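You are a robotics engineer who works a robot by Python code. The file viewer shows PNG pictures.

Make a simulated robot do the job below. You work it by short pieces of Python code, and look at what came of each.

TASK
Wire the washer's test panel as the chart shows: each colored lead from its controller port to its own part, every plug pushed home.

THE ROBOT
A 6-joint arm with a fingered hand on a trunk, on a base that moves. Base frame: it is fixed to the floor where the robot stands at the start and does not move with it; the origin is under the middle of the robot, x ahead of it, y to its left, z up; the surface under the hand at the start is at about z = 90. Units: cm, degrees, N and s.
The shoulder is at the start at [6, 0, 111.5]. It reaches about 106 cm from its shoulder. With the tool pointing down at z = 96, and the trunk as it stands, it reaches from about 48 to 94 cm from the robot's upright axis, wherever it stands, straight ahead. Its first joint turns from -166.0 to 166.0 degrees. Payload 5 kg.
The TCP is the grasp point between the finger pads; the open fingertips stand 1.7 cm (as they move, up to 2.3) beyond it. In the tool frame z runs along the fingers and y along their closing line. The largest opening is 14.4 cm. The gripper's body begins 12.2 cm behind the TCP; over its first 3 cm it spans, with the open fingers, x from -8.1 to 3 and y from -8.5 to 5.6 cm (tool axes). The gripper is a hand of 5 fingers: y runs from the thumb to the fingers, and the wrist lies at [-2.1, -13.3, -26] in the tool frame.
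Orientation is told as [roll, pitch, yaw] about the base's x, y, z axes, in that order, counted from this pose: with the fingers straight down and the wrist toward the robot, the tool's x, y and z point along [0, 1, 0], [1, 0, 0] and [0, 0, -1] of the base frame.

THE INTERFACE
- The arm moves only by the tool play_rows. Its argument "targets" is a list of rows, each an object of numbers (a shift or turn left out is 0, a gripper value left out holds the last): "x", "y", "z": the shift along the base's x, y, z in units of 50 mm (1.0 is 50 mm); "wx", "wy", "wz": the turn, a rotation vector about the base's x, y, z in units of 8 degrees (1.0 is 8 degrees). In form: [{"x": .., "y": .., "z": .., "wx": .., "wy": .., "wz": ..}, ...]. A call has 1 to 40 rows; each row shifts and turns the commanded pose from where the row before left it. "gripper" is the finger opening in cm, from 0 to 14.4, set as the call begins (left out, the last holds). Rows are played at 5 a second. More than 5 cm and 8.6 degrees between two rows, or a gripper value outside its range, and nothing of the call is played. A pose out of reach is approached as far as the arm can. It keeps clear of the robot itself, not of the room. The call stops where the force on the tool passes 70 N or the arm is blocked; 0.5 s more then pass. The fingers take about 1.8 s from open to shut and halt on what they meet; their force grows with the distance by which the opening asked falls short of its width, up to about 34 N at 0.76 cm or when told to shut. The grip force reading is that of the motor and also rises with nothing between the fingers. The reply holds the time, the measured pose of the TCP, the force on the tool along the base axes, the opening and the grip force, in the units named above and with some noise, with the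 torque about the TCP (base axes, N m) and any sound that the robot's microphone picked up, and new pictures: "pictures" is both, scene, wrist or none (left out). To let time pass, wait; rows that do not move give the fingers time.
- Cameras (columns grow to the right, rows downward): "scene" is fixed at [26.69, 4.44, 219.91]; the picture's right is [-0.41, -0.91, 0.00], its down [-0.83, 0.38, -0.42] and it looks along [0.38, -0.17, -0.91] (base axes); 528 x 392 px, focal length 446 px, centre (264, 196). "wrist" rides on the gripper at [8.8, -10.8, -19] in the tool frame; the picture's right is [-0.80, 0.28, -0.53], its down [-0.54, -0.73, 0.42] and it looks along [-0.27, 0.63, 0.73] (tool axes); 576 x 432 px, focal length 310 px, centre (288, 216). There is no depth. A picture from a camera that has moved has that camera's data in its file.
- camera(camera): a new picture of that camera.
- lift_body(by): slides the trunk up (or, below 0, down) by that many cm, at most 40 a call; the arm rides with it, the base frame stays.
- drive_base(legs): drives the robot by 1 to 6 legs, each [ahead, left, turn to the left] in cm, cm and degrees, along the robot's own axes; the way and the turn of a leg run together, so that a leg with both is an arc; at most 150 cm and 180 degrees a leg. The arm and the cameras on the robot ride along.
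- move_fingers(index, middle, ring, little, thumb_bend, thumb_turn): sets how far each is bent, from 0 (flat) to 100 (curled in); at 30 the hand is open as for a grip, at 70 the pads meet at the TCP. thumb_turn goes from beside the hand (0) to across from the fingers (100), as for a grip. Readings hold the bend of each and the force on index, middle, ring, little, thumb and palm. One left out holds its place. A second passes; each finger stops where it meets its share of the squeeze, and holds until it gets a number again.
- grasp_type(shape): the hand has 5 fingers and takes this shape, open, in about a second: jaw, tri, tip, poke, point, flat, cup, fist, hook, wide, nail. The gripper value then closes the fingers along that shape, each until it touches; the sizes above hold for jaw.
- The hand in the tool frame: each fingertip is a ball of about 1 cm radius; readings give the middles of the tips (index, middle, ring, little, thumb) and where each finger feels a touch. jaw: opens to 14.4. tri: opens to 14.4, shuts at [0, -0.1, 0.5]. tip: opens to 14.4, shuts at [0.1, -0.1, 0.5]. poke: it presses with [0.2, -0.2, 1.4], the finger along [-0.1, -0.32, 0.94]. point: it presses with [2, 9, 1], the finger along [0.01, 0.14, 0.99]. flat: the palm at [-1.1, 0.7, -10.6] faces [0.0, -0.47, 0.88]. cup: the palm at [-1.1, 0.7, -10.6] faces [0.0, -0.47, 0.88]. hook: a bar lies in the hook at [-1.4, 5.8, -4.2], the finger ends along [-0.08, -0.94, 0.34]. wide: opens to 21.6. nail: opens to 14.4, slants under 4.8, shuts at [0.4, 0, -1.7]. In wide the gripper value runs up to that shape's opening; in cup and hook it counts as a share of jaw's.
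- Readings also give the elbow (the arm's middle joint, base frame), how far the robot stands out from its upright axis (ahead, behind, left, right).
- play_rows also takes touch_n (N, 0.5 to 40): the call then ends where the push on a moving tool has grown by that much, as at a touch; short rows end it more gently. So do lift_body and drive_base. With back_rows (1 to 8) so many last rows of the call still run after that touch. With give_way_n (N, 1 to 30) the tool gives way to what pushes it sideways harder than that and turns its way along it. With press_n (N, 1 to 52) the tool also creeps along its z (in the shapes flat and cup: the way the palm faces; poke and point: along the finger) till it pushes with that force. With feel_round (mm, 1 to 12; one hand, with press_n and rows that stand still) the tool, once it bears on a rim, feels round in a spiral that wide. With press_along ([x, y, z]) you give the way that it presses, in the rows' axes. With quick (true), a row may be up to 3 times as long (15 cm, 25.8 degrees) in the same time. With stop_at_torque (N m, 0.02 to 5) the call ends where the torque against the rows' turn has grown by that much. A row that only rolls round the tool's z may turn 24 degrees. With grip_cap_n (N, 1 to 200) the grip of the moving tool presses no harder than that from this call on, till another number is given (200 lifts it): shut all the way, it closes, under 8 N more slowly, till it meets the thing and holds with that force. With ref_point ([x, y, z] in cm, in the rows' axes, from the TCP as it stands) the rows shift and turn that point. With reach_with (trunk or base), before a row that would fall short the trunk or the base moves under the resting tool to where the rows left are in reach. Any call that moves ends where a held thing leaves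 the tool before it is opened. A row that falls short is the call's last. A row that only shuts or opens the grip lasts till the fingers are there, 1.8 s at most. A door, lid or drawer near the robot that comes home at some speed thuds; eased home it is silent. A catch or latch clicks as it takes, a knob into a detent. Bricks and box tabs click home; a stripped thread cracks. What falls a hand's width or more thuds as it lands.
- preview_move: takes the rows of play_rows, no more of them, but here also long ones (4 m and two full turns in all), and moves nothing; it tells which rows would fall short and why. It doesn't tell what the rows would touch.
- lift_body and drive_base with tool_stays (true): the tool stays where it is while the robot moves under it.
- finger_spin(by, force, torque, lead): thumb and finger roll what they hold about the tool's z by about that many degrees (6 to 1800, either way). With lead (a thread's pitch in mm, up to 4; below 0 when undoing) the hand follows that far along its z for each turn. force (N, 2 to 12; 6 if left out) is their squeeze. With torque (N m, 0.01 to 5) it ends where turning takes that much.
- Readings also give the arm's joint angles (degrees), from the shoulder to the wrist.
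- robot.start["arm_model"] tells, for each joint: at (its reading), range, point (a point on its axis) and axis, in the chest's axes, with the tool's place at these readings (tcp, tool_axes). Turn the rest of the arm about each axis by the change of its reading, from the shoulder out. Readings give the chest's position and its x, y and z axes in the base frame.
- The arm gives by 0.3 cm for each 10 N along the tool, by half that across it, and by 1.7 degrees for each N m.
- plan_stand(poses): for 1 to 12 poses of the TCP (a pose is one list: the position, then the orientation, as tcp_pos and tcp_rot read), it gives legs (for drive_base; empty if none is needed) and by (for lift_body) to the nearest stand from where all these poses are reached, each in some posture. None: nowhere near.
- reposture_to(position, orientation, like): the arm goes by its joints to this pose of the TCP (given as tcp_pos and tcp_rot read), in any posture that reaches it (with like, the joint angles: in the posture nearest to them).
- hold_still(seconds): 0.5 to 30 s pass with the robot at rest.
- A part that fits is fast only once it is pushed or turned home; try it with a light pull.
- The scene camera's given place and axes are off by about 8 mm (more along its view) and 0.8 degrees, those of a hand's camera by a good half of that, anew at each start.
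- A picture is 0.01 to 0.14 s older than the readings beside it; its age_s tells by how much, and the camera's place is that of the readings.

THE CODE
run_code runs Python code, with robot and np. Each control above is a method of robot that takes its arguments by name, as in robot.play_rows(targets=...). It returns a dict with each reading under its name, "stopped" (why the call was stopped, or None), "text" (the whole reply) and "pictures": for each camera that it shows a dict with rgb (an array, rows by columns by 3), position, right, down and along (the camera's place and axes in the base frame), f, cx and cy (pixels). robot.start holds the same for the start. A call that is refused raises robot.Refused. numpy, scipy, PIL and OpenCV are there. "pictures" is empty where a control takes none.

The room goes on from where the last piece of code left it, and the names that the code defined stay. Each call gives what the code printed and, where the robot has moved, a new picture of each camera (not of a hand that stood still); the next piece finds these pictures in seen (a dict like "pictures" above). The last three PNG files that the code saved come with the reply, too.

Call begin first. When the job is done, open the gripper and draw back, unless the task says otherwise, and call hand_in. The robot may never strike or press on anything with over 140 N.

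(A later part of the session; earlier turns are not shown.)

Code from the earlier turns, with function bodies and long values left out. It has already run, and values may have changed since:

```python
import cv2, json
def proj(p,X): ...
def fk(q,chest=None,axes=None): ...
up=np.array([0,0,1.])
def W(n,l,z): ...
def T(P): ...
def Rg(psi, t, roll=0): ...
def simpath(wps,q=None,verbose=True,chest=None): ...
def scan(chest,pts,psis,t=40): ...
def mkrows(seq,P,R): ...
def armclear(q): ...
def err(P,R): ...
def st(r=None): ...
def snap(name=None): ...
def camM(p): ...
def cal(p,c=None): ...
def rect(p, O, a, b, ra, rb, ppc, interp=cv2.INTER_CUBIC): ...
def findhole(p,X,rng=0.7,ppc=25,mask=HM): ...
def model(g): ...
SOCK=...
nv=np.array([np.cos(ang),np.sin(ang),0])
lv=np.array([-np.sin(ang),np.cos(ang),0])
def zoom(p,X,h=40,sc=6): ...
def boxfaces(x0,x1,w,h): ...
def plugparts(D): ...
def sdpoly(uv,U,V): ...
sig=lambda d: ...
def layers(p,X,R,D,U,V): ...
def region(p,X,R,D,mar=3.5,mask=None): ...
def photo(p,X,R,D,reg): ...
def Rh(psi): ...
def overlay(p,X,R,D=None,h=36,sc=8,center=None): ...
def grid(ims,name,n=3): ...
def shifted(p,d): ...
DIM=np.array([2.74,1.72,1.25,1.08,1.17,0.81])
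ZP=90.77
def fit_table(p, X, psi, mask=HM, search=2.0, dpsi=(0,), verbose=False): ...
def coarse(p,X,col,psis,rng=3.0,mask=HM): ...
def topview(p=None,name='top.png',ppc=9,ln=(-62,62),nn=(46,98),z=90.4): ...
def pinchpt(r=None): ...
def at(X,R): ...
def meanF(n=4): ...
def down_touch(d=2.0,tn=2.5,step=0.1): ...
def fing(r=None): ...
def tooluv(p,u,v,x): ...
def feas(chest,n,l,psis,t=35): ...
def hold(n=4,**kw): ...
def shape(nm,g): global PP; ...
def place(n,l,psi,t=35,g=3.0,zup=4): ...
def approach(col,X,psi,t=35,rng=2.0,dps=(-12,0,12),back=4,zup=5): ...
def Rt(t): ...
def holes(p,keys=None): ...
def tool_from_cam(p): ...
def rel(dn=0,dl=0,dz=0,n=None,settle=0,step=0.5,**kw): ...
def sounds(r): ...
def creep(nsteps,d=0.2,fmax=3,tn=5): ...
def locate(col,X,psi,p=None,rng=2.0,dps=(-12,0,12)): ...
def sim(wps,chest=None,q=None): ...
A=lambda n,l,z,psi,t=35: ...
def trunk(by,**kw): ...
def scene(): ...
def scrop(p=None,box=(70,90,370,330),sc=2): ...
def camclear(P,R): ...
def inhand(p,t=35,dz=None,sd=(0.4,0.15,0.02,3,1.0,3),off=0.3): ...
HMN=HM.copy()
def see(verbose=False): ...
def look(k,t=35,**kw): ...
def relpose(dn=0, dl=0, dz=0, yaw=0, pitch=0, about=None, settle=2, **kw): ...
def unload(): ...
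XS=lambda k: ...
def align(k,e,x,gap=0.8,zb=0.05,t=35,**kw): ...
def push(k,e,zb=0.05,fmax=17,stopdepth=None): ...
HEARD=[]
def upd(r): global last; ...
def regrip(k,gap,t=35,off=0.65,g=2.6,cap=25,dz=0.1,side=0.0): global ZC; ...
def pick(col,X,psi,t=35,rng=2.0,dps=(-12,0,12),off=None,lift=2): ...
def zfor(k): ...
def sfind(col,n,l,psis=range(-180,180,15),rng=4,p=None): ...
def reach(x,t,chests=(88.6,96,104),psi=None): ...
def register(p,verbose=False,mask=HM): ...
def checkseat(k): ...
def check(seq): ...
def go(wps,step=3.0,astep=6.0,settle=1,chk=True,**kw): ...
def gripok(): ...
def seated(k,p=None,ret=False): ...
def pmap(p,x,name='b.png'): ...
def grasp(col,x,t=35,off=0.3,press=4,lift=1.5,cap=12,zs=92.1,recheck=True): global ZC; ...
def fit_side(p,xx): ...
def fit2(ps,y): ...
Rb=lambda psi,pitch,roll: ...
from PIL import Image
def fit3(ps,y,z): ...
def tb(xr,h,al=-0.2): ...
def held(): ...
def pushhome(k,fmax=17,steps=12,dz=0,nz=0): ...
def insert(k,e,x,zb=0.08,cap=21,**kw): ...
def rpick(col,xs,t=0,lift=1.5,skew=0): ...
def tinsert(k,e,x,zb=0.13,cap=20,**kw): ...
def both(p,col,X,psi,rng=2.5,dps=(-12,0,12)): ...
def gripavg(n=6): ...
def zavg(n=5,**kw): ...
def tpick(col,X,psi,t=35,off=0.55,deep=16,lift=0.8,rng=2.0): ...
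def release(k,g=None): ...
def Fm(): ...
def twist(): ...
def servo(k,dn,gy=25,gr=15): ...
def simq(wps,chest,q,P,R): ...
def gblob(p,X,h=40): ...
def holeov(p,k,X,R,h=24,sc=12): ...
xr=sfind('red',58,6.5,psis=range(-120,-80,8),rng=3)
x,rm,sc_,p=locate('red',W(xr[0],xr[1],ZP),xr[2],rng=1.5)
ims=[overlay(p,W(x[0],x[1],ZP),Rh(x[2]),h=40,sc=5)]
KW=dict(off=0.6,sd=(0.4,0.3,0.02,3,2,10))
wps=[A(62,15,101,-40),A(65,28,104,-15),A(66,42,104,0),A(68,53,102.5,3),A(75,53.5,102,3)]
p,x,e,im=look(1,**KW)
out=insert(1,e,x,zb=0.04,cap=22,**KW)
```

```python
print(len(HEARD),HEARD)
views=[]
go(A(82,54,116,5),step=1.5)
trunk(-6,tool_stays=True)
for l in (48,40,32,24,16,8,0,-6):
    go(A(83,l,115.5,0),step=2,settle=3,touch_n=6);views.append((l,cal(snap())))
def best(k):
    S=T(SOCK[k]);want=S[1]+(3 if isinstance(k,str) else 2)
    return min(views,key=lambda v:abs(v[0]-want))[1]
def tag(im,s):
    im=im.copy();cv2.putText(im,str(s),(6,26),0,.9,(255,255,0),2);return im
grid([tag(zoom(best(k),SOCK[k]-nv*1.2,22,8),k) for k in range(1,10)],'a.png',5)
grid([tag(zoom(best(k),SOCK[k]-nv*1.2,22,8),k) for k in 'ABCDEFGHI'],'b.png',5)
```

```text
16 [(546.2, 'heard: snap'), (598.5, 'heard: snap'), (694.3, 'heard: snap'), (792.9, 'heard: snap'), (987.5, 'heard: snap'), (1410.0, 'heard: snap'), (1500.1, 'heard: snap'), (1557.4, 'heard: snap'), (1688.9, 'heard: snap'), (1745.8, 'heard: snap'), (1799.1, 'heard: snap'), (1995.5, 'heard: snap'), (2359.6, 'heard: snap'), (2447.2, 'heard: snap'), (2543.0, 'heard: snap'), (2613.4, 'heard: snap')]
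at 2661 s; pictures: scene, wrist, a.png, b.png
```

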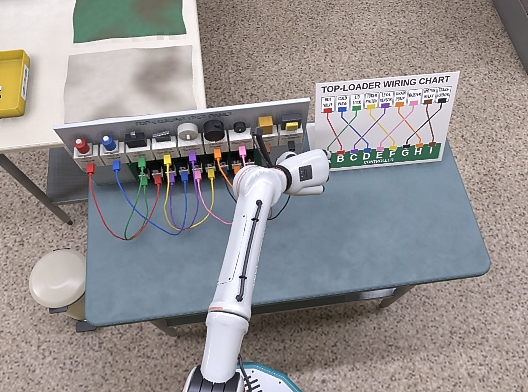

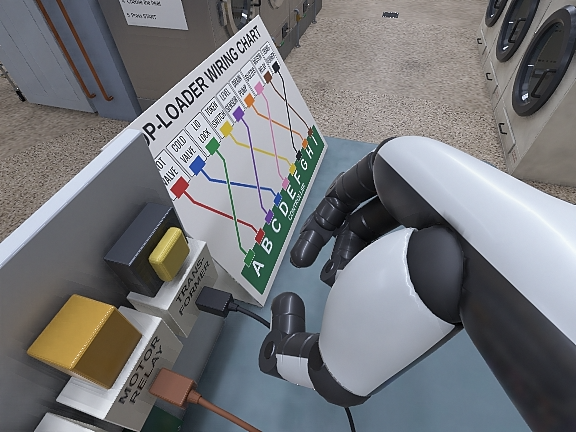

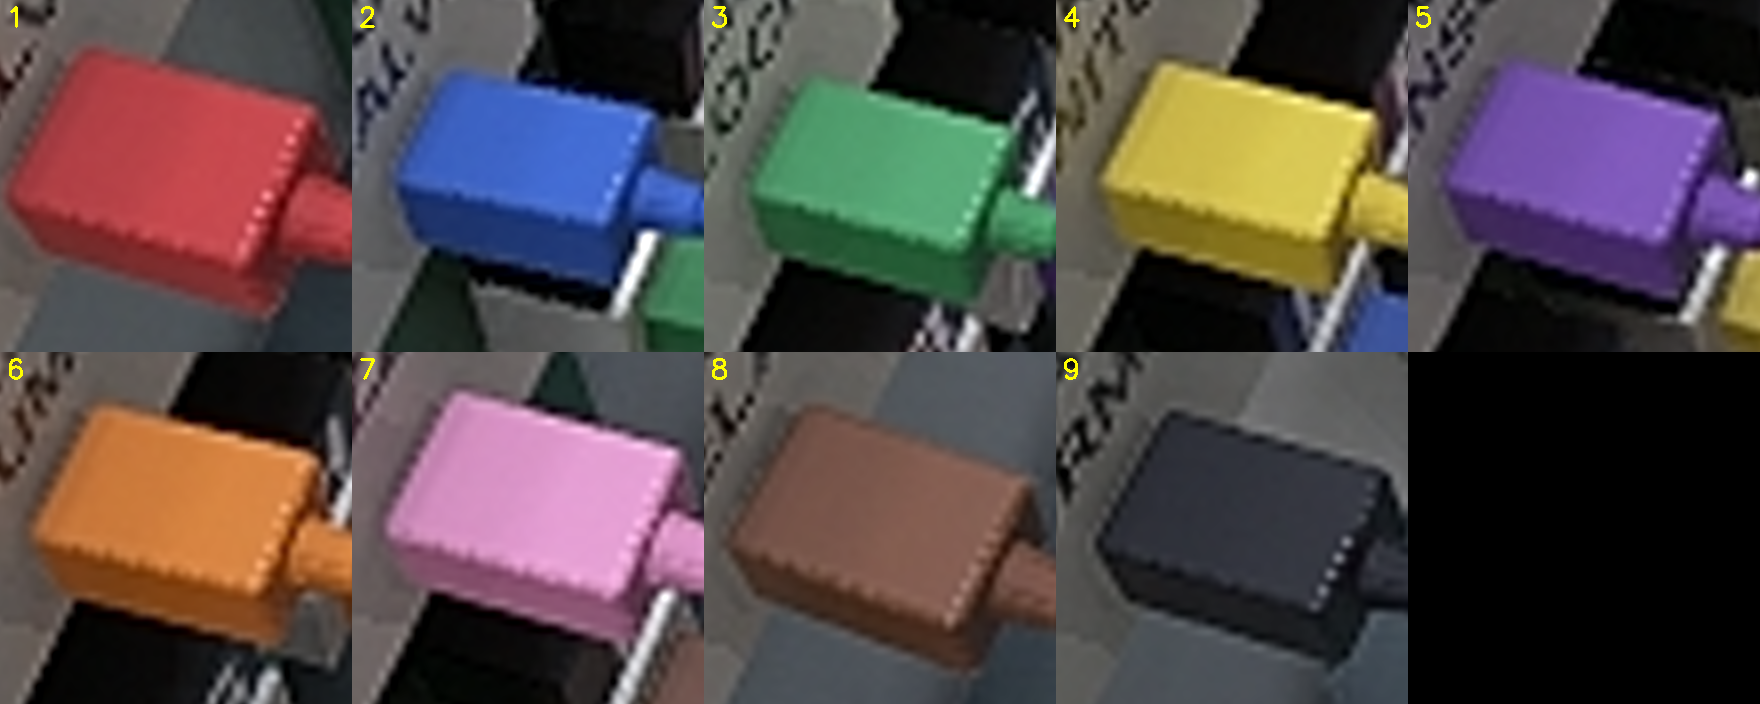

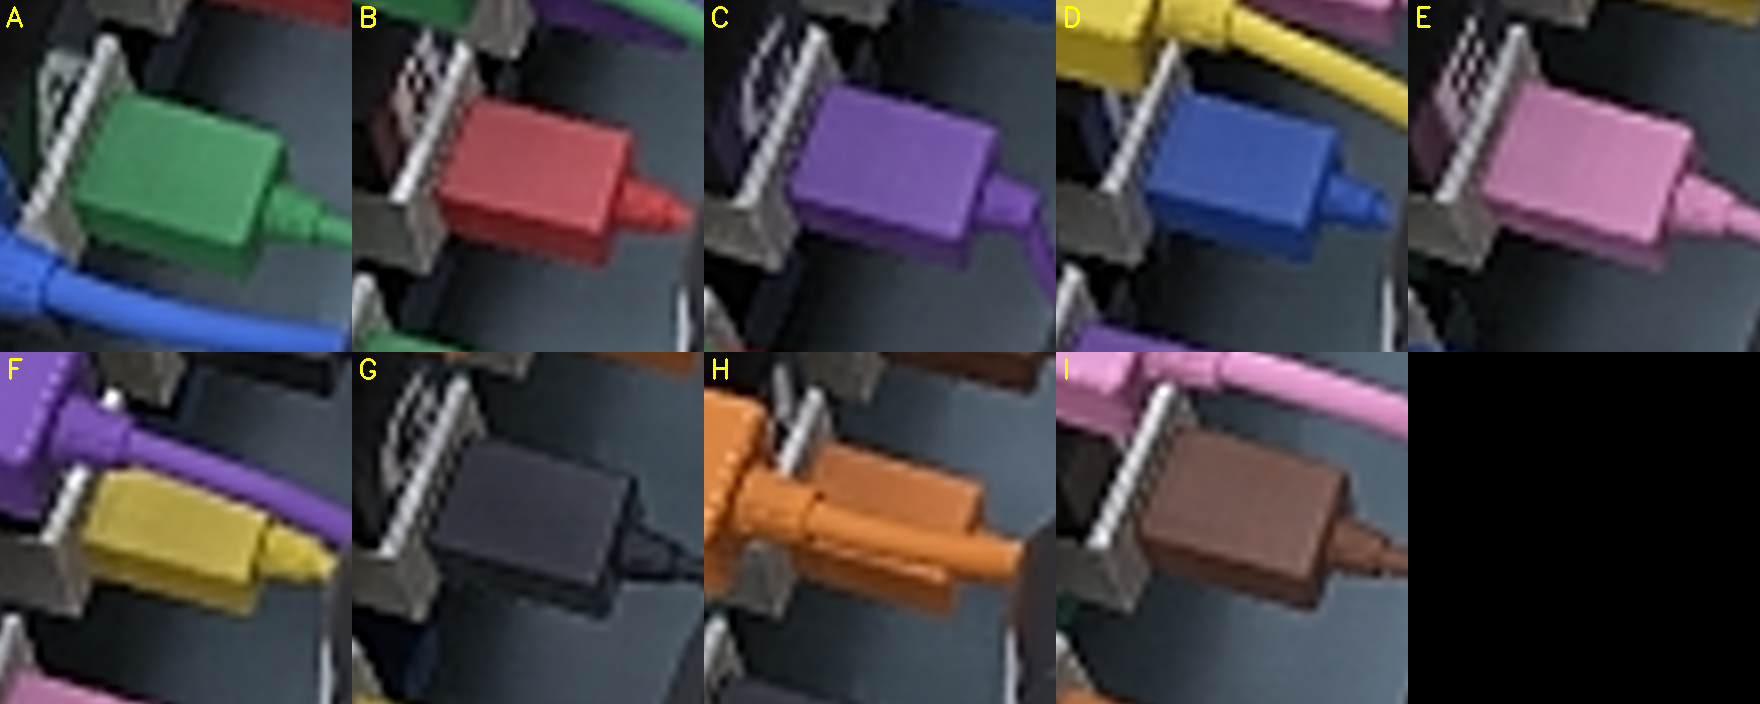

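```python
def gapfit(k,p):
    X0=XS(k);D=DIM*[1,1,1,0.01,1,1];rg=region(p,X0-nv*.15,Rh(0),D,4,HMN)
    ds=np.arange(-0.6,0.4,0.02);best_=None
    for dl in np.arange(-0.2,0.21,0.1):
        c=[(photo(p,X0+nv*d+lv*dl,Rh(0),D,rg)**2).mean() for d in ds];i=np.argmin(c)
        if best_ is None or c[i]<best_[0]: best_=(c[i],-ds[i],dl)
    return round(best_[1],2)
ims=[]
for l in (6,2,-2):
    go(A(84,l,115.5,0,14),step=1.5,astep=4,settle=3,touch_n=5);p=cal(snap())
    print('cam',T(p['position']),{k:gapfit(k,p) for k in ('G','H','I',7,8,9)})
    ims+=[zoom(p,(SOCK['I']+SOCK['H'])/2-nv*1.2,40,6),zoom(p,SOCK[8]-nv*1.2,30,8)]
grid(ims[::2]+ims[1::2],'a.png',3)
```

```text
cam [ 88.44  16.5  134.74] {'G': np.float64(-0.24), 'H': np.float64(0.02), 'I': np.float64(-0.04), 7: np.float64(-0.04), 8: np.float64(-0.04), 9: np.float64(-0.06)}
code16:42: RuntimeWarning: Mean of empty slice.
  A=np.c_[L,L[:,18]*(U-U.mean())/15,L[:,18]*(V-V.mean())/15]
numpy/_core/_methods.py:144: RuntimeWarning: invalid value encountered in scalar divide
  ret = ret.dtype.type(ret / rcount)
code211:5: RuntimeWarning: Mean of empty slice.
  c=[(photo(p,X0+nv*d+lv*dl,Rh(0),D,rg)**2).mean() for d in ds];i=np.argmin(c)
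cam [ 88.33  12.58 134.56] {'G': np.float64(0.6), 'H': np.float64(-0.04), 'I': np.float64(-0.36), 7: np.float64(-0.1), 8: np.float64(-0.1), 9: np.float64(-0.08)}
cam [ 88.12   8.64 134.66] {'G': np.float64(0.6), 'H': np.float64(-0.22), 'I': np.float64(-0.2), 7: np.float64(-0.06), 8: np.float64(-0.04), 9: np.float64(-0.1)}
at 2673 s; pictures: scene, wrist, a.png
```

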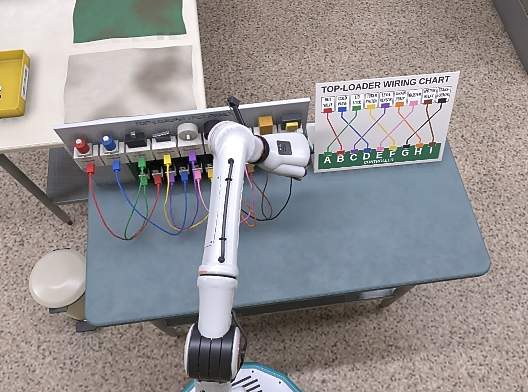

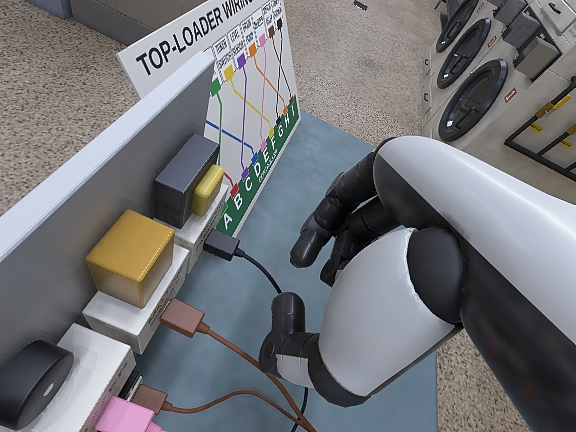

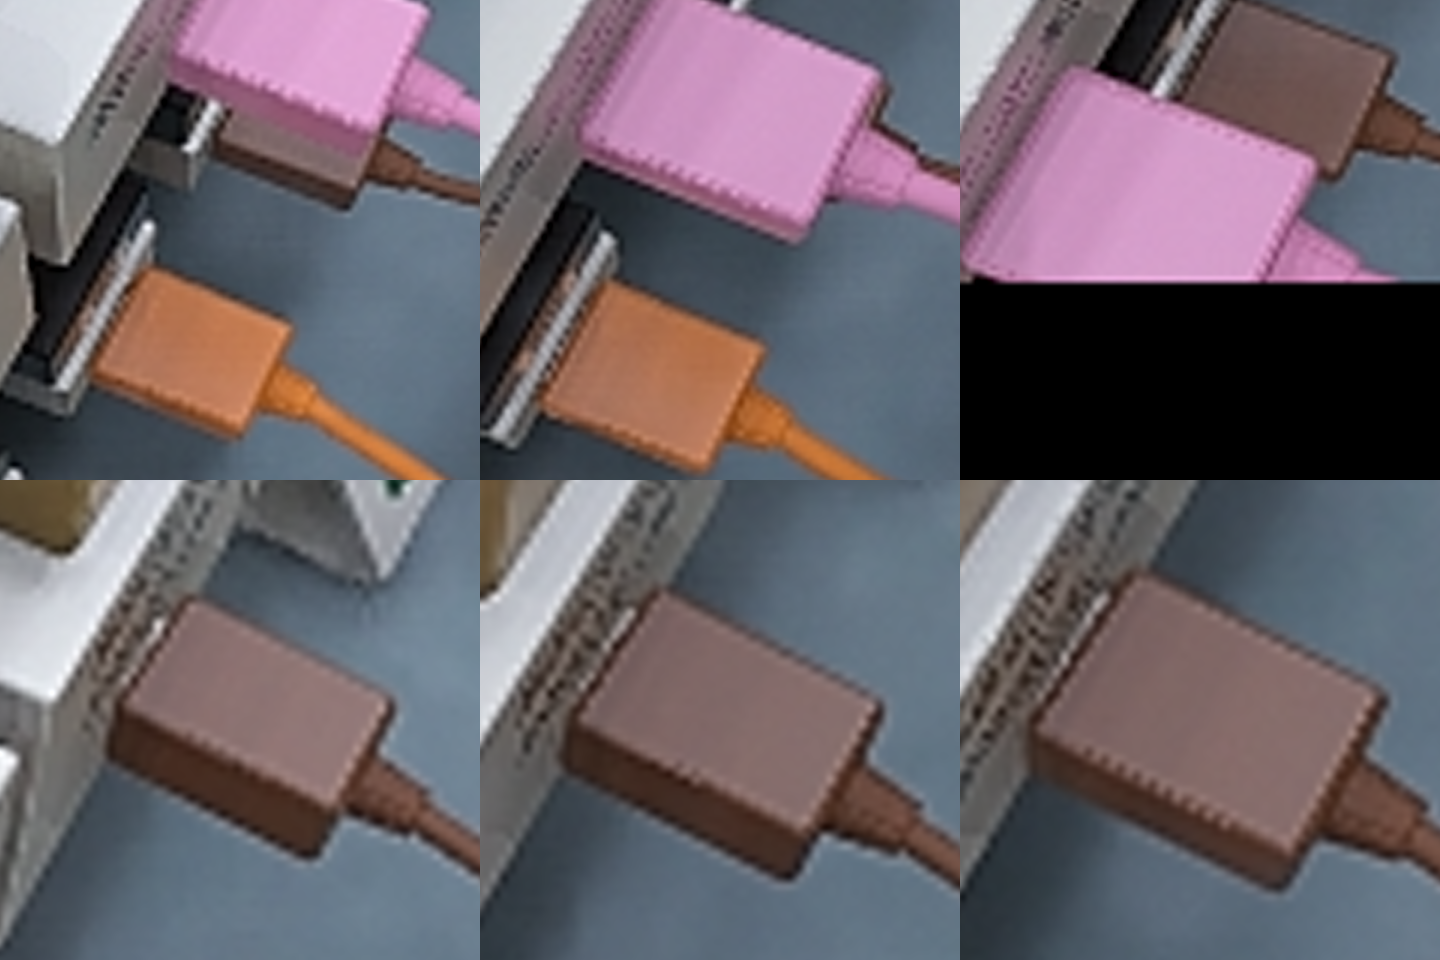

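```python
ev={}
for k in (9,8,7,6,5,4,3,2,1):
    S=T(SOCK[k])
    try:
        go(A(84,S[1]+0.5,115.5,0,14),step=1.5,astep=4,settle=3,touch_n=5)
    except RuntimeError as ex:
        print(k,ex);break
    ev[k]=cal(snap());print(k,T(ev[k]['position']),gapfit(k,ev[k]))
grid([tag(zoom(ev[k],SOCK[k]-nv*0.6+up*.4,18,10),k) for k in sorted(ev)],'a.png',5)
```

```text
9 [ 88.22   5.57 134.76] 0.08
8 [ 88.28  12.66 134.48] -0.02
7 [ 88.31  19.85 134.6 ] -0.02
6 [ 88.29  26.55 134.57] -0.04
5 [ 88.33  33.6  134.59] -0.14
4 [ 88.22  40.85 134.58] 0.02
3 [ 88.37  47.54 134.59] -0.04
2 path check failed {'err': 1.16, 'clear': 14.7, 'jump': 8, 'm5': 139, 'q2': 45, 'cam': 8.6, 'q': array([ -14.,   54.,   12., -106.,  152.,   43.])}
at 2701 s; pictures: scene, wrist, a.png
```

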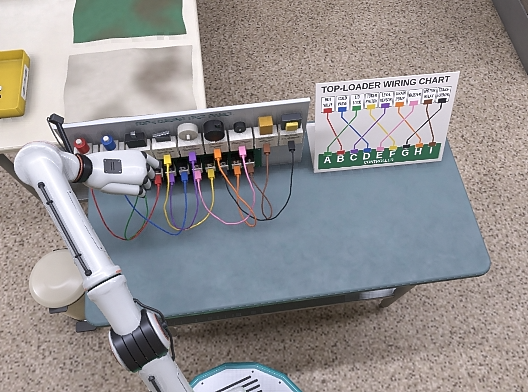

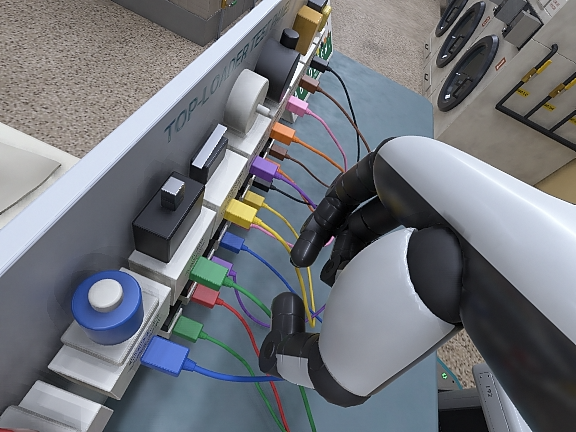

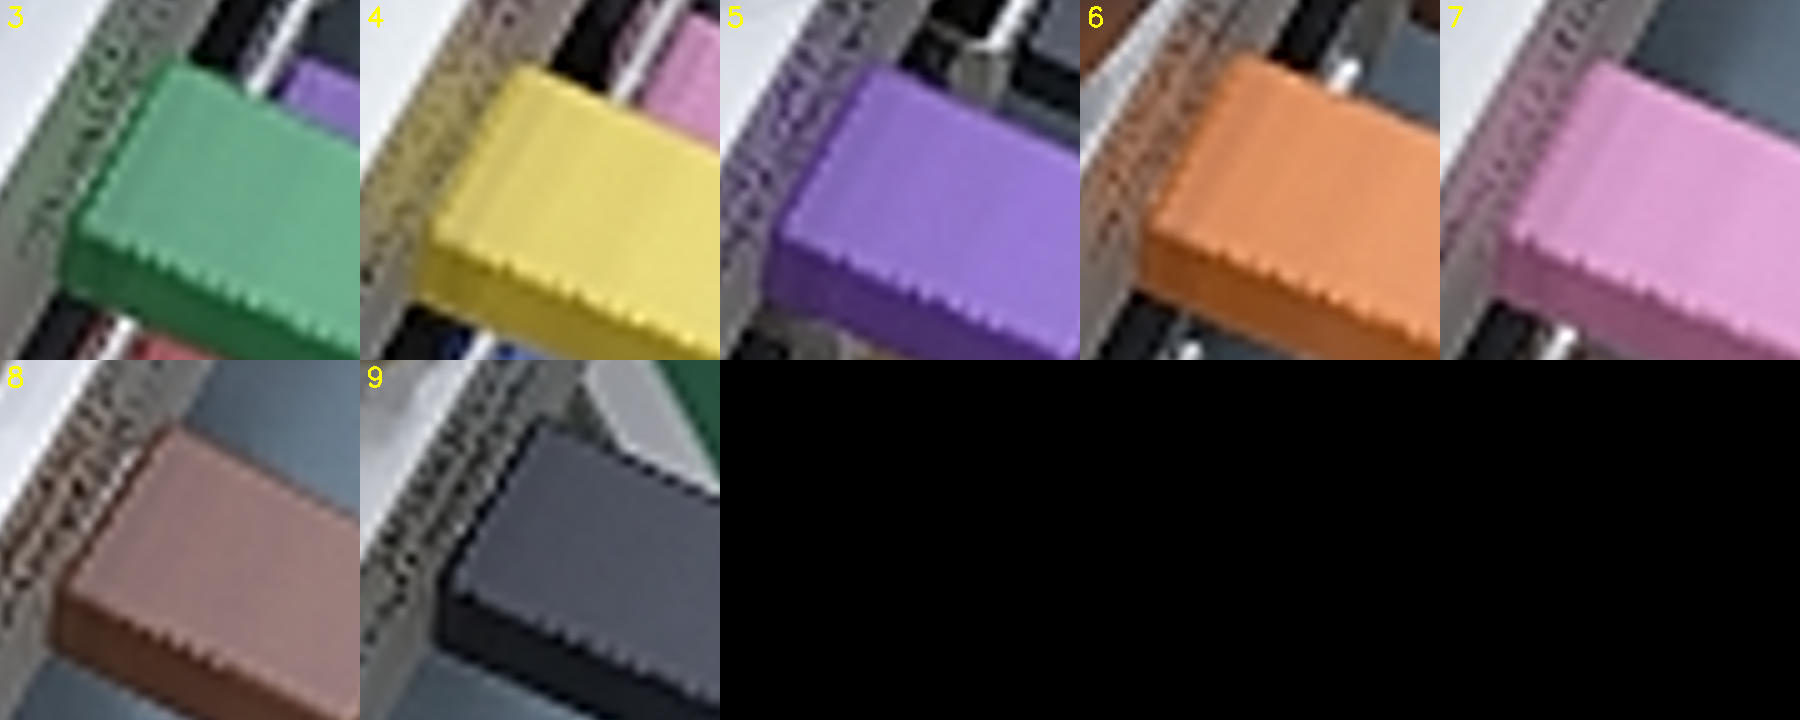

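```python
for k,ps,t in ((2,12,16),(1,22,14)):
    S=T(SOCK[k])
    try:
        go(A(85,S[1]+1.5,115.8,ps,t),step=1.5,astep=4,settle=3,touch_n=5);ev[k]=cal(snap());print(k,T(ev[k]['position']))
    except RuntimeError as ex: print(k,ex)
grid([tag(zoom(ev[k],SOCK[k]-nv*0.6+up*.4,18,10),k) for k in (1,2) if k in ev],'a.png',5)
def clearview(k):
    bs=None
    for j,p in ev.items():
        c=T(p['position']);S=T(SOCK[k]);u,v=proj(p,SOCK[k])
        if v>418 or u<15 or u>255: continue
        lx=S[1]+(c[1]-S[1])*(109.5-S[2])/(c[2]-S[2]);d=min(abs(lx-T(SOCK[i])[1]) for i in range(1,10))
        s_=min(d,2.2)-0.02*abs(c[1]-S[1])
        if bs is None or s_>bs[0]: bs=(s_,p)
    return bs[1]
grid([tag(zoom(clearview(k),SOCK[k]-nv*0.6+up*.4,15,12),k) for k in 'ABCDEFGHI'],'b.png',5)
```

```text
2 [ 86.41  56.18 134.99]
1 path check failed {'err': 0.73, 'clear': 16.0, 'jump': 7, 'm5': 129, 'q2': 47, 'cam': 10.4, 'q': array([-18.,  54.,  12., -88., 131.,  45.])}
at 2706 s; pictures: scene, wrist, a.png, b.png
```

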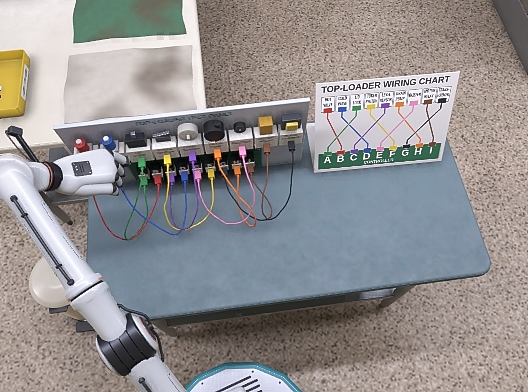

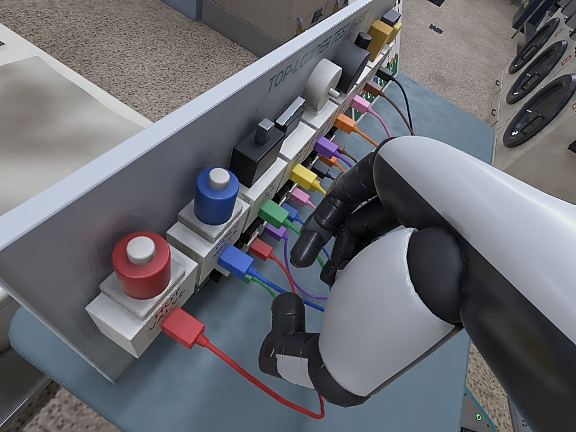

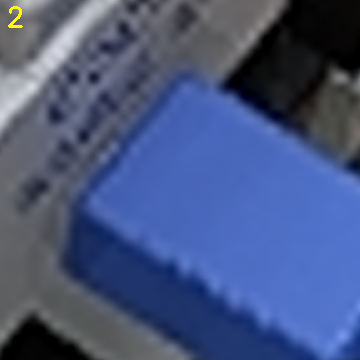

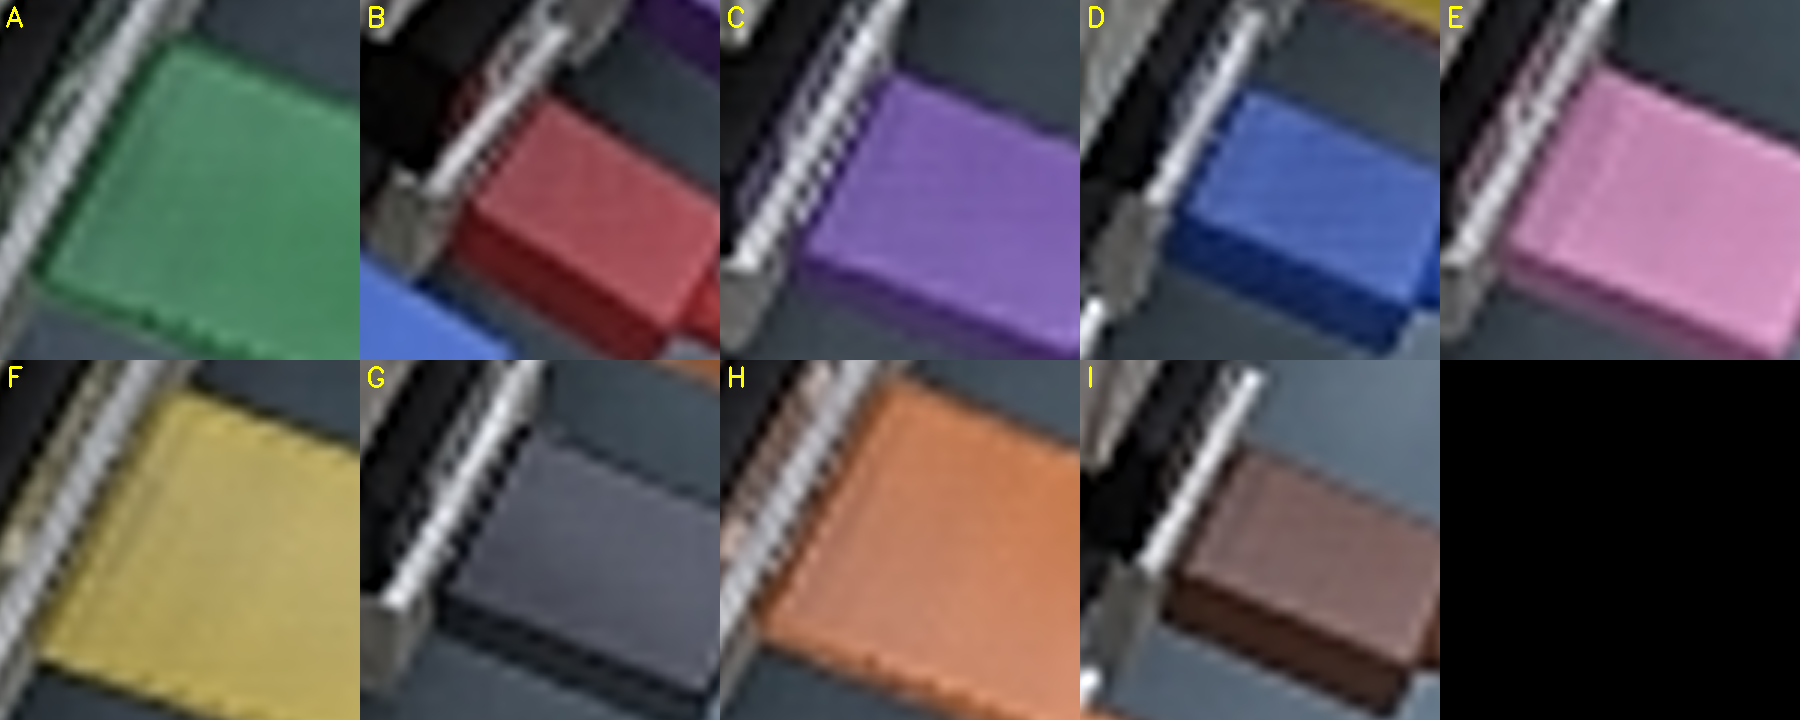

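```python
for j in (5,4,3,2):
    p=ev[j];out={}
    for k in 'ABCDEF':
        u,v=proj(p,SOCK[k])
        if v<415: out[k]=float(gapfit(k,p))
    print(j,out)
go([A(80,42,118,5,30),A(79,20,117,0,35),A(80,2,116.5,0,35)],step=2.5)
shape('tip',2.6)
regrip(8,0.05,cap=24,dz=0.05,side=0.05,g=2.6,off=0.7)
print(twist());n0=len(HEARD)
for i in range(6):
    servo(8,0.2,gy=10,gr=8)
    if -Fm()[0]>16 or not held(): break
print('snap',HEARD[n0:]);fing()
Image.fromarray(zoom(see(),SOCK[8]-nv*1.5,40,5)).save('a.png')
```

```text
5 {'C': -0.12, 'D': -0.3, 'E': -0.06, 'F': -0.38}
4 {'A': -0.2, 'B': -0.34, 'C': -0.24, 'D': -0.0, 'E': 0.02, 'F': 0.04}
3 {'A': -0.22, 'B': -0.26, 'C': -0.24, 'D': -0.26, 'E': -0.22, 'F': -0.04}
2 {'A': -0.38, 'B': -0.3, 'C': 0.1, 'D': -0.04, 'E': 0.04, 'F': -0.38}
reg none
regrip at [-2.15  0.02 -0.04] [ 0.19 -0.02  0.27] None
w 2.64 gf 0.1 ff [0.0, 0.1, 0.0, 0.1, 0.0, 0.0] tips [0.04, 2.22, 0.49] [-0.01, -2.48, 0.39] touch None None
closed F [-1.25 -0.54 -0.07]
w 1.42 gf 24.5 ff [22.0, 0.0, 0.0, 0.0, 20.7, 0.2] tips [0.41, 1.56, 0.61] [0.06, -1.72, 0.38] touch [[0.42, 0.82, 0.47], None, None, None, [0.07, -0.9, 0.37]] None
[-0.    0.01 -0.04]
yaw -0.4 roll -0.0 F [-6.57 -0.76  0.2 ] M [ 0.01  0.08 -0.  ] [-2.15 -0.12  0.04] [] None
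yaw -0.0 roll 0.1 F [-11.68   0.38   0.05] M [ 0.01  0.01 -0.05] [-2.07  0.02 -0.05] [] None
yaw -0.5 roll 0.1 F [-15.3    0.4    0.06] M [ 0.01  0.07 -0.07] [-2.05  0.02 -0.04] [] None
yaw -0.7 roll 0.1 F [-14.49   2.15  -0.07] M [ 0.08  0.01 -0.14] [-1.81  0.13  0.07] [] None
yaw -1.4 roll 0.6 F [-16.04   2.14   0.41] M [ 0.05  0.02 -0.13] [-1.68  0.03  0.17] [] None
snap []
w 1.39 gf 23.6 ff [22.0, 0.0, 0.0, 0.0, 23.9, 0.1] tips [0.11, 1.51, 0.51] [-0.25, -1.67, 0.29] touch [[0.13, 0.87, 0.55], None, None, None, [-0.22, -0.92, 0.26]] None
at 2731 s; pictures: scene, wrist, a.png
```

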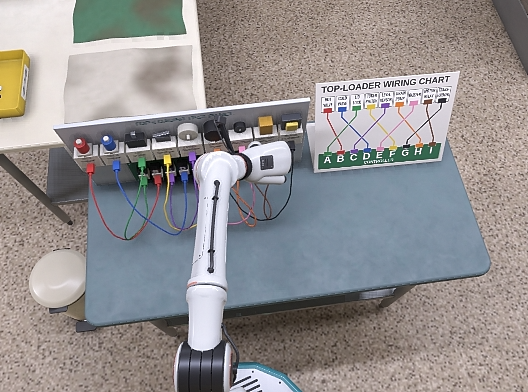

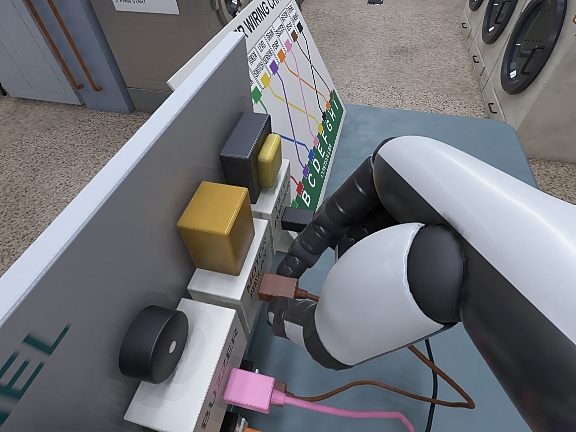

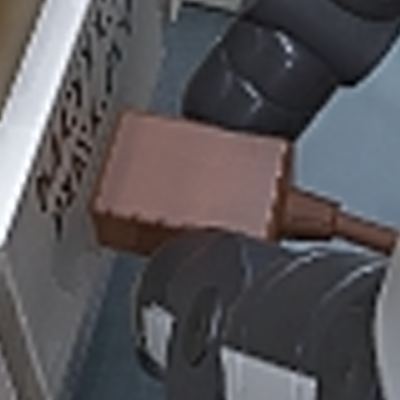

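```python
def z8():
    p=cal(snap());u,v=263,286
    return cv2.resize(p['rgb'][v-26:v+26,u-26:u+26],None,fx=7,fy=7,interpolation=cv2.INTER_CUBIC)
ims=[tag(z8(),round(-Fm()[0],1))]
for i in range(12):
    servo(8,-0.2 if Fm()[0]<-3 else -0.1,gy=10,gr=8)
    if Fm()[0]>-2: ims.append(tag(z8(),round(-Fm()[0],1)))
    if Fm()[0]>5 or not held(): break
grid(ims,'a.png',4)
```

```text
yaw -1.2 roll 0.4 F [-13.07   0.26   0.02] M [-0.01  0.    0.02] [-1.72  0.05  0.17] [] None
yaw 0.2 roll -0.1 F [-8.23 -0.26 -0.06] M [ 0.01 -0.01 -0.01] [-1.87 -0.03  0.05] [] None
yaw -0.1 roll 0.1 F [-4.86 -0.88 -0.05] M [-0.06 -0.02  0.05] [-1.9  -0.02  0.03] [] None
yaw 0.5 roll -0.5 F [-1.66 -0.12  0.94] M [-0.06  0.04  0.08] [-1.99  0.14 -0.03] [] None
yaw 1.0 roll -0.4 F [ 0.42 -0.02  0.43] M [-0.01  0.01  0.09] [-2.05  0.16 -0.03] [] None
yaw 0.8 roll -0.3 F [1.82 0.66 0.7 ] M [-0.03  0.01  0.05] [-2.09  0.16 -0.06] [] None
yaw 0.3 roll 0.0 F [ 5.73 -0.3   1.06] M [-0.01  0.02  0.05] [-2.1   0.17 -0.07] [] None
at 2742 s; pictures: scene, wrist, a.png
```

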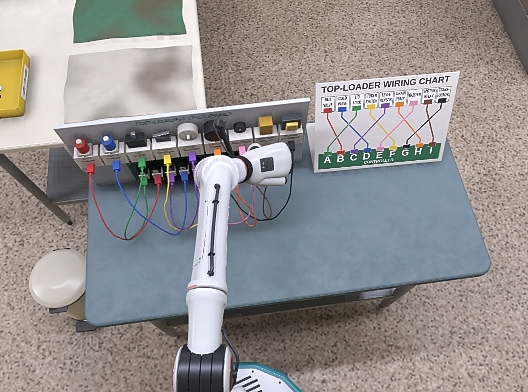

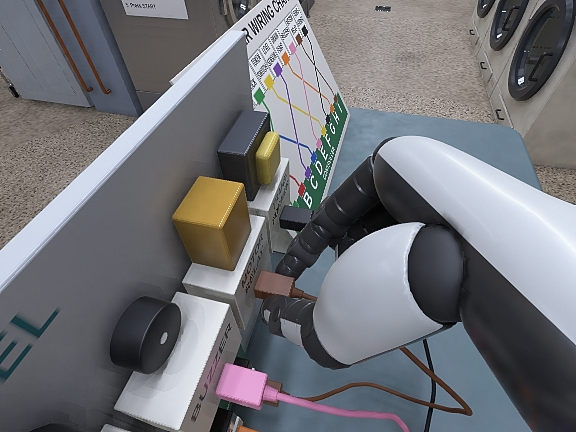

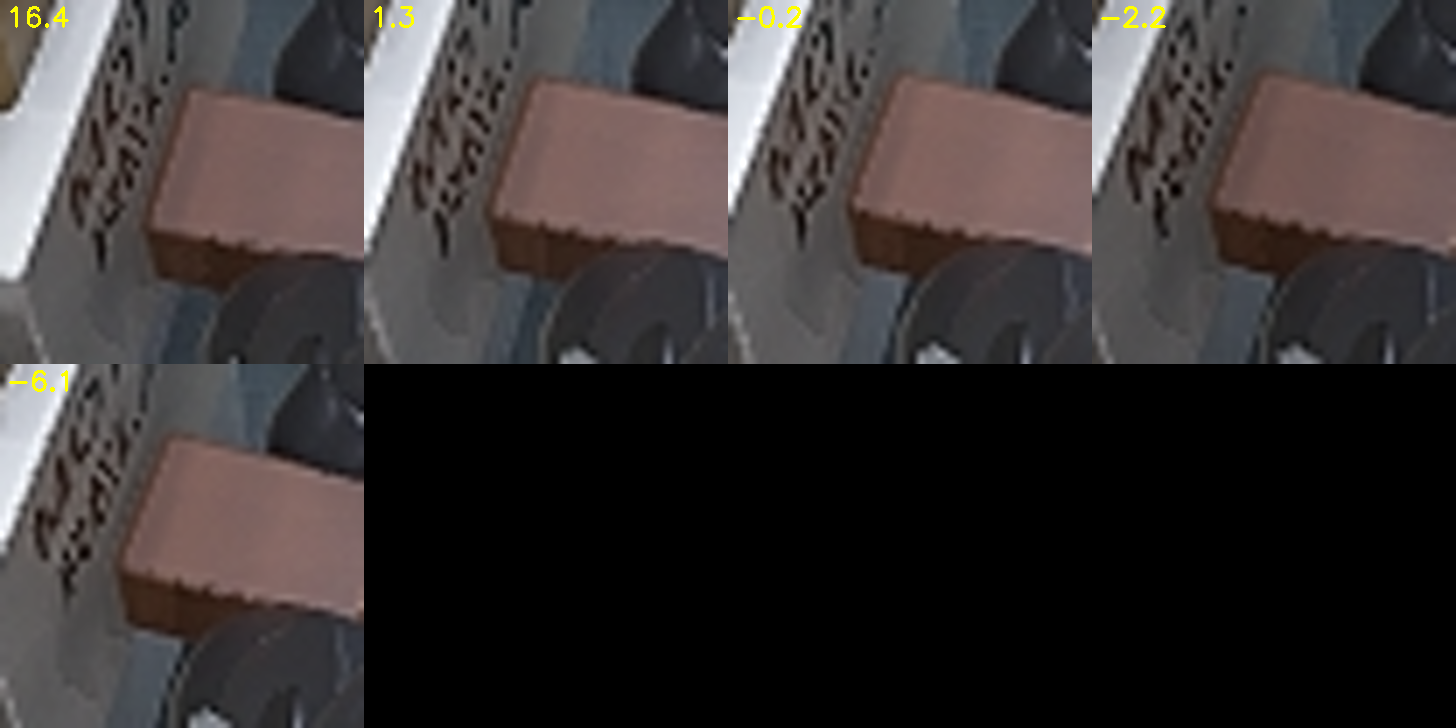

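```python
n0=len(HEARD)
for i in range(6):
    servo(8,0.2,gy=5,gr=5)
    if -Fm()[0]>11: break
print(HEARD[n0:])
def unload():
    for i in range(10):
        F=Fm()
        if F[0]>-3.0: break
        rel(-0.15 if F[0]<-6.5 else -0.07,settle=3)
    print('unloaded',Fm(),T(pinchpt()))
release(8)
go(A(84,2.1,115.5,0,14),step=1.5,astep=4,settle=3,touch_n=5);p=cal(snap())
grid([tag(zoom(ev[8],SOCK[8]-nv*0.6+up*.4,18,10),'8 before'),tag(zoom(p,SOCK[8]-nv*0.6+up*.4,18,10),'8 now')],'a.png')
```

```text
yaw 0.2 roll -0.1 F [1.89 0.65 0.27] M [0.02 0.03 0.03] [-2.04  0.16 -0.02] [] None
yaw 0.2 roll 0.1 F [-1.8   0.39  0.17] M [ 0.03 -0.    0.02] [-1.94 -0.09  0.03] [] None
yaw 0.1 roll 0.2 F [-5.51 -0.6   0.02] M [ 0.05  0.   -0.03] [-1.88 -0.1   0.05] [] None
yaw -0.2 roll 0.2 F [-9.34 -0.43  0.3 ] M [ 0.03  0.   -0.03] [-1.91 -0.06  0.1 ] [] None
yaw -0.2 roll 0.2 F [-13.78   0.53   0.01] M [ 0.01 -0.   -0.09] [-1.88 -0.07  0.11] [] None
[]
unloaded [-1.6   0.05 -0.05] [ 89.67   1.58 109.57]
at 2761 s; pictures: scene, wrist, a.png
```

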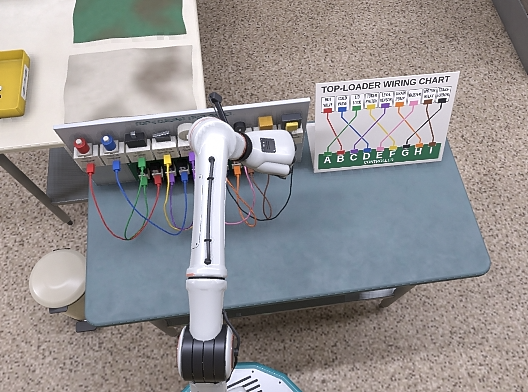

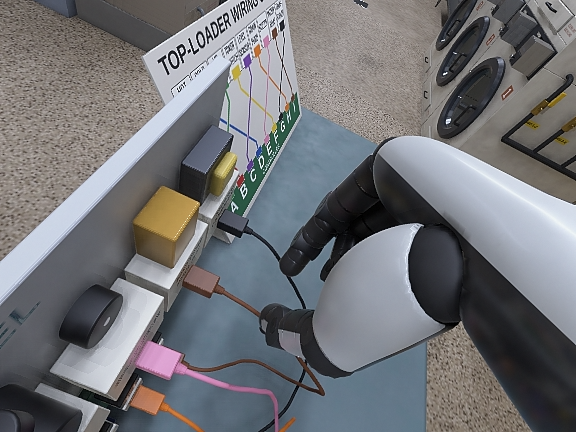

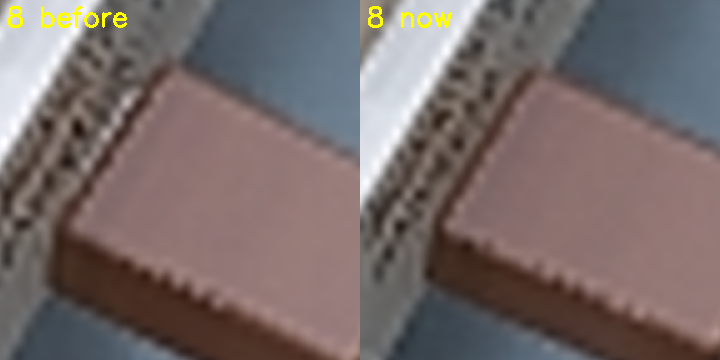

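```python
go([A(76,0,120,10,25),A(66,-8,122,60,25)],step=2.5)
upd(robot.grasp_type(shape='jaw'));hold(10,gripper=12)
r=upd(robot.hold_still(seconds=3));st();fing()
p=cal(snap());Image.fromarray(p['rgb']).resize((1152,864),Image.LANCZOS).save('w.png')
Image.fromarray(scrop(box=(45,60,475,290),sc=4)).save('s.png')
```

```text
t 2771.8 TCP [ 65.98  -8.28 122.48] F [ 0.13  0.04 -0.04] w 12.12 gf 0.0 q [ 65.   7.  74.   9.  83. -37.] stop None
w 12.12 gf 0.0 ff [0.0, 0.0, 0.0, 0.0, 0.1, 0.0] tips [0.73, 7.03, 0.63] [-0.04, -7.12, 0.41] touch None None
at 2772 s; pictures: scene, wrist, w.png, s.png
```

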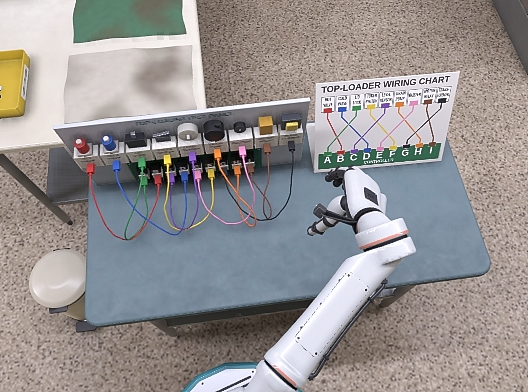

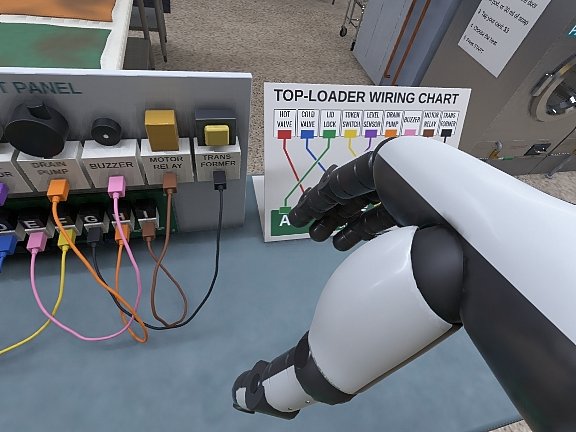

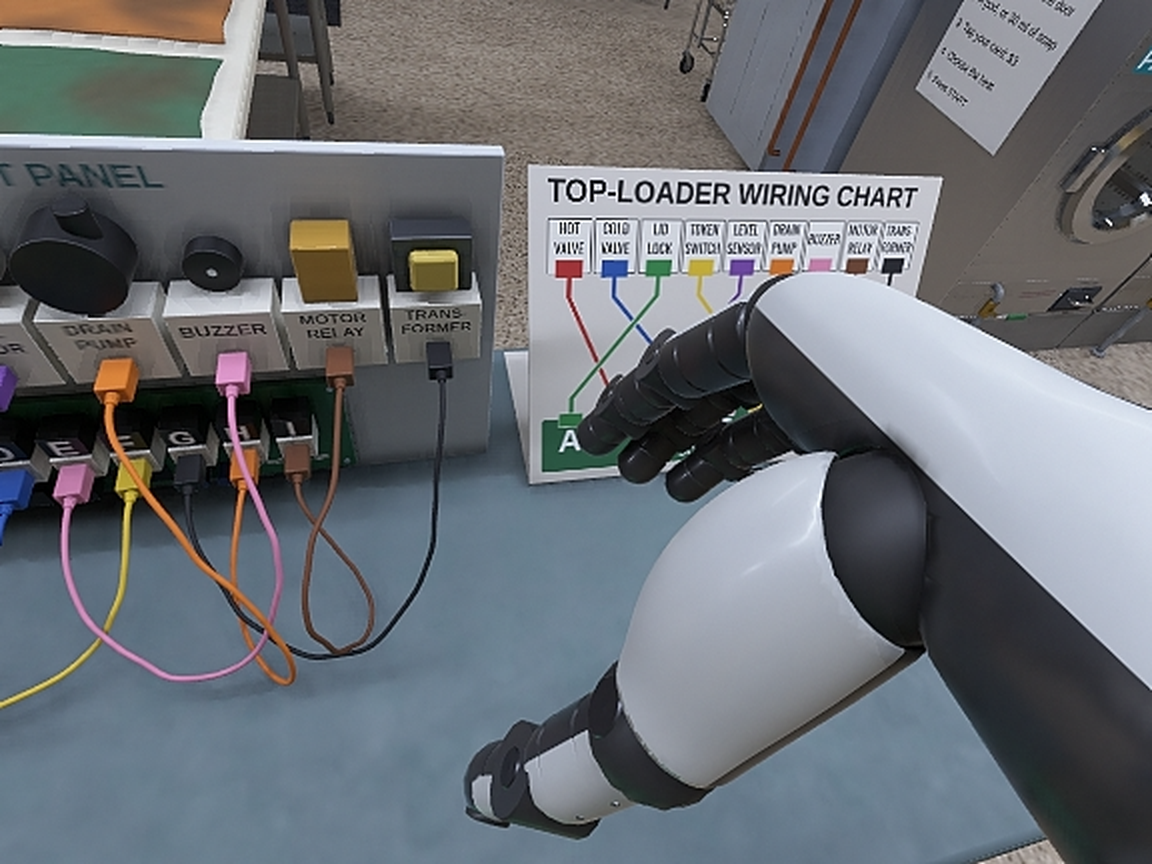

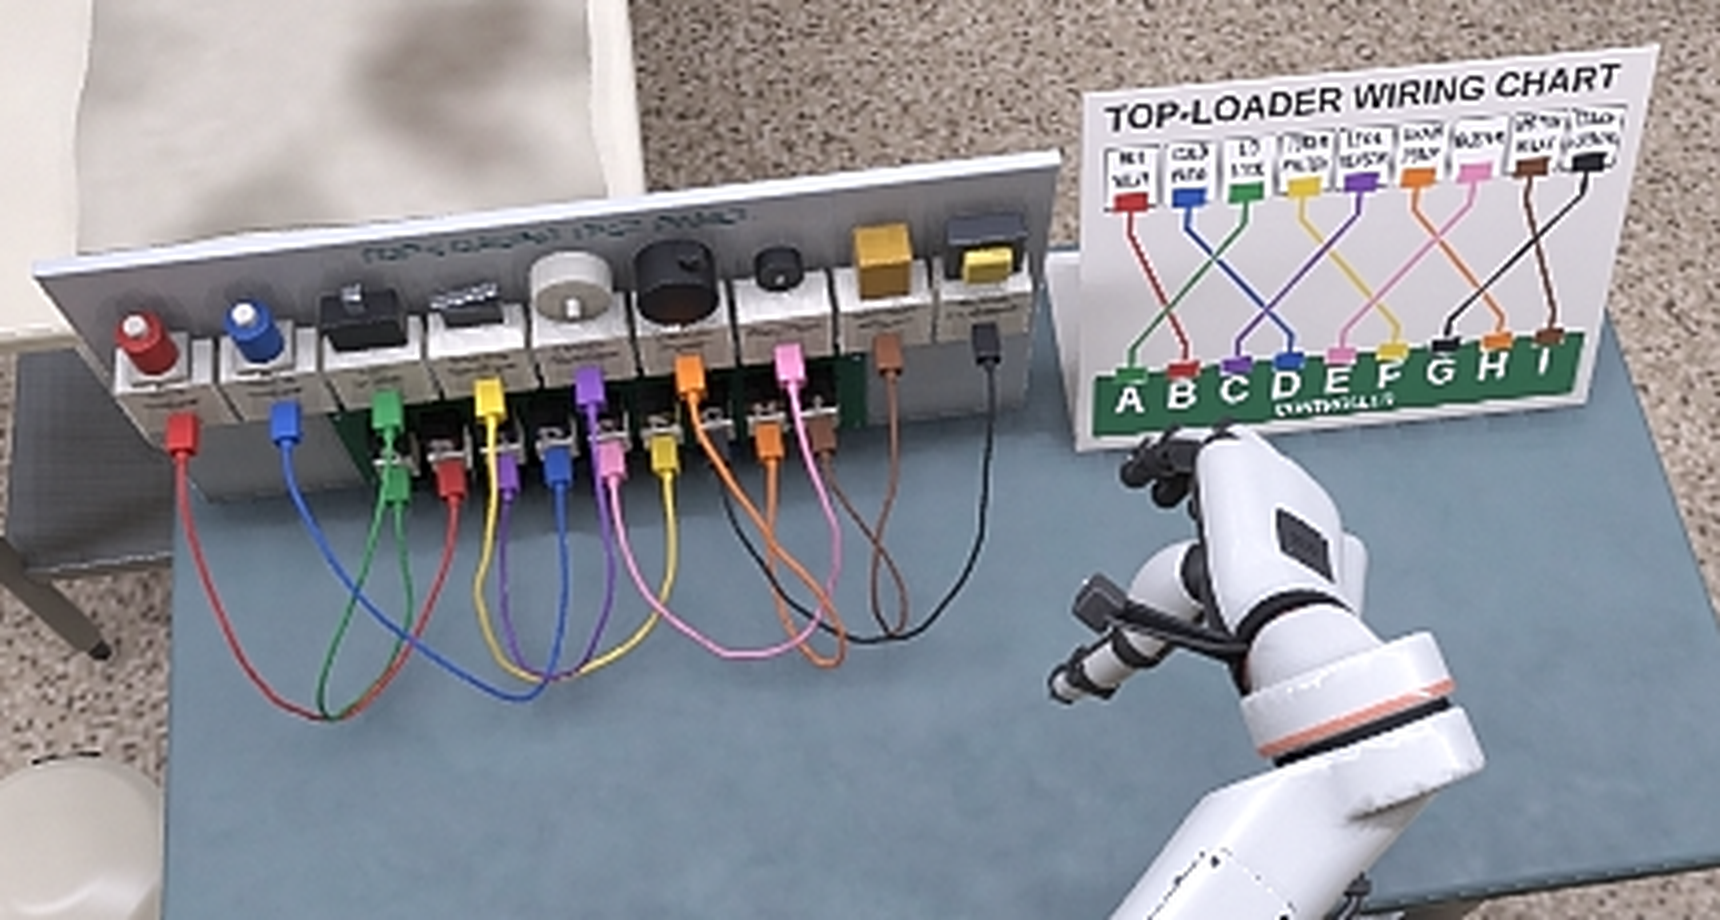

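Request:
hand_in()

```text
Handed in.
```

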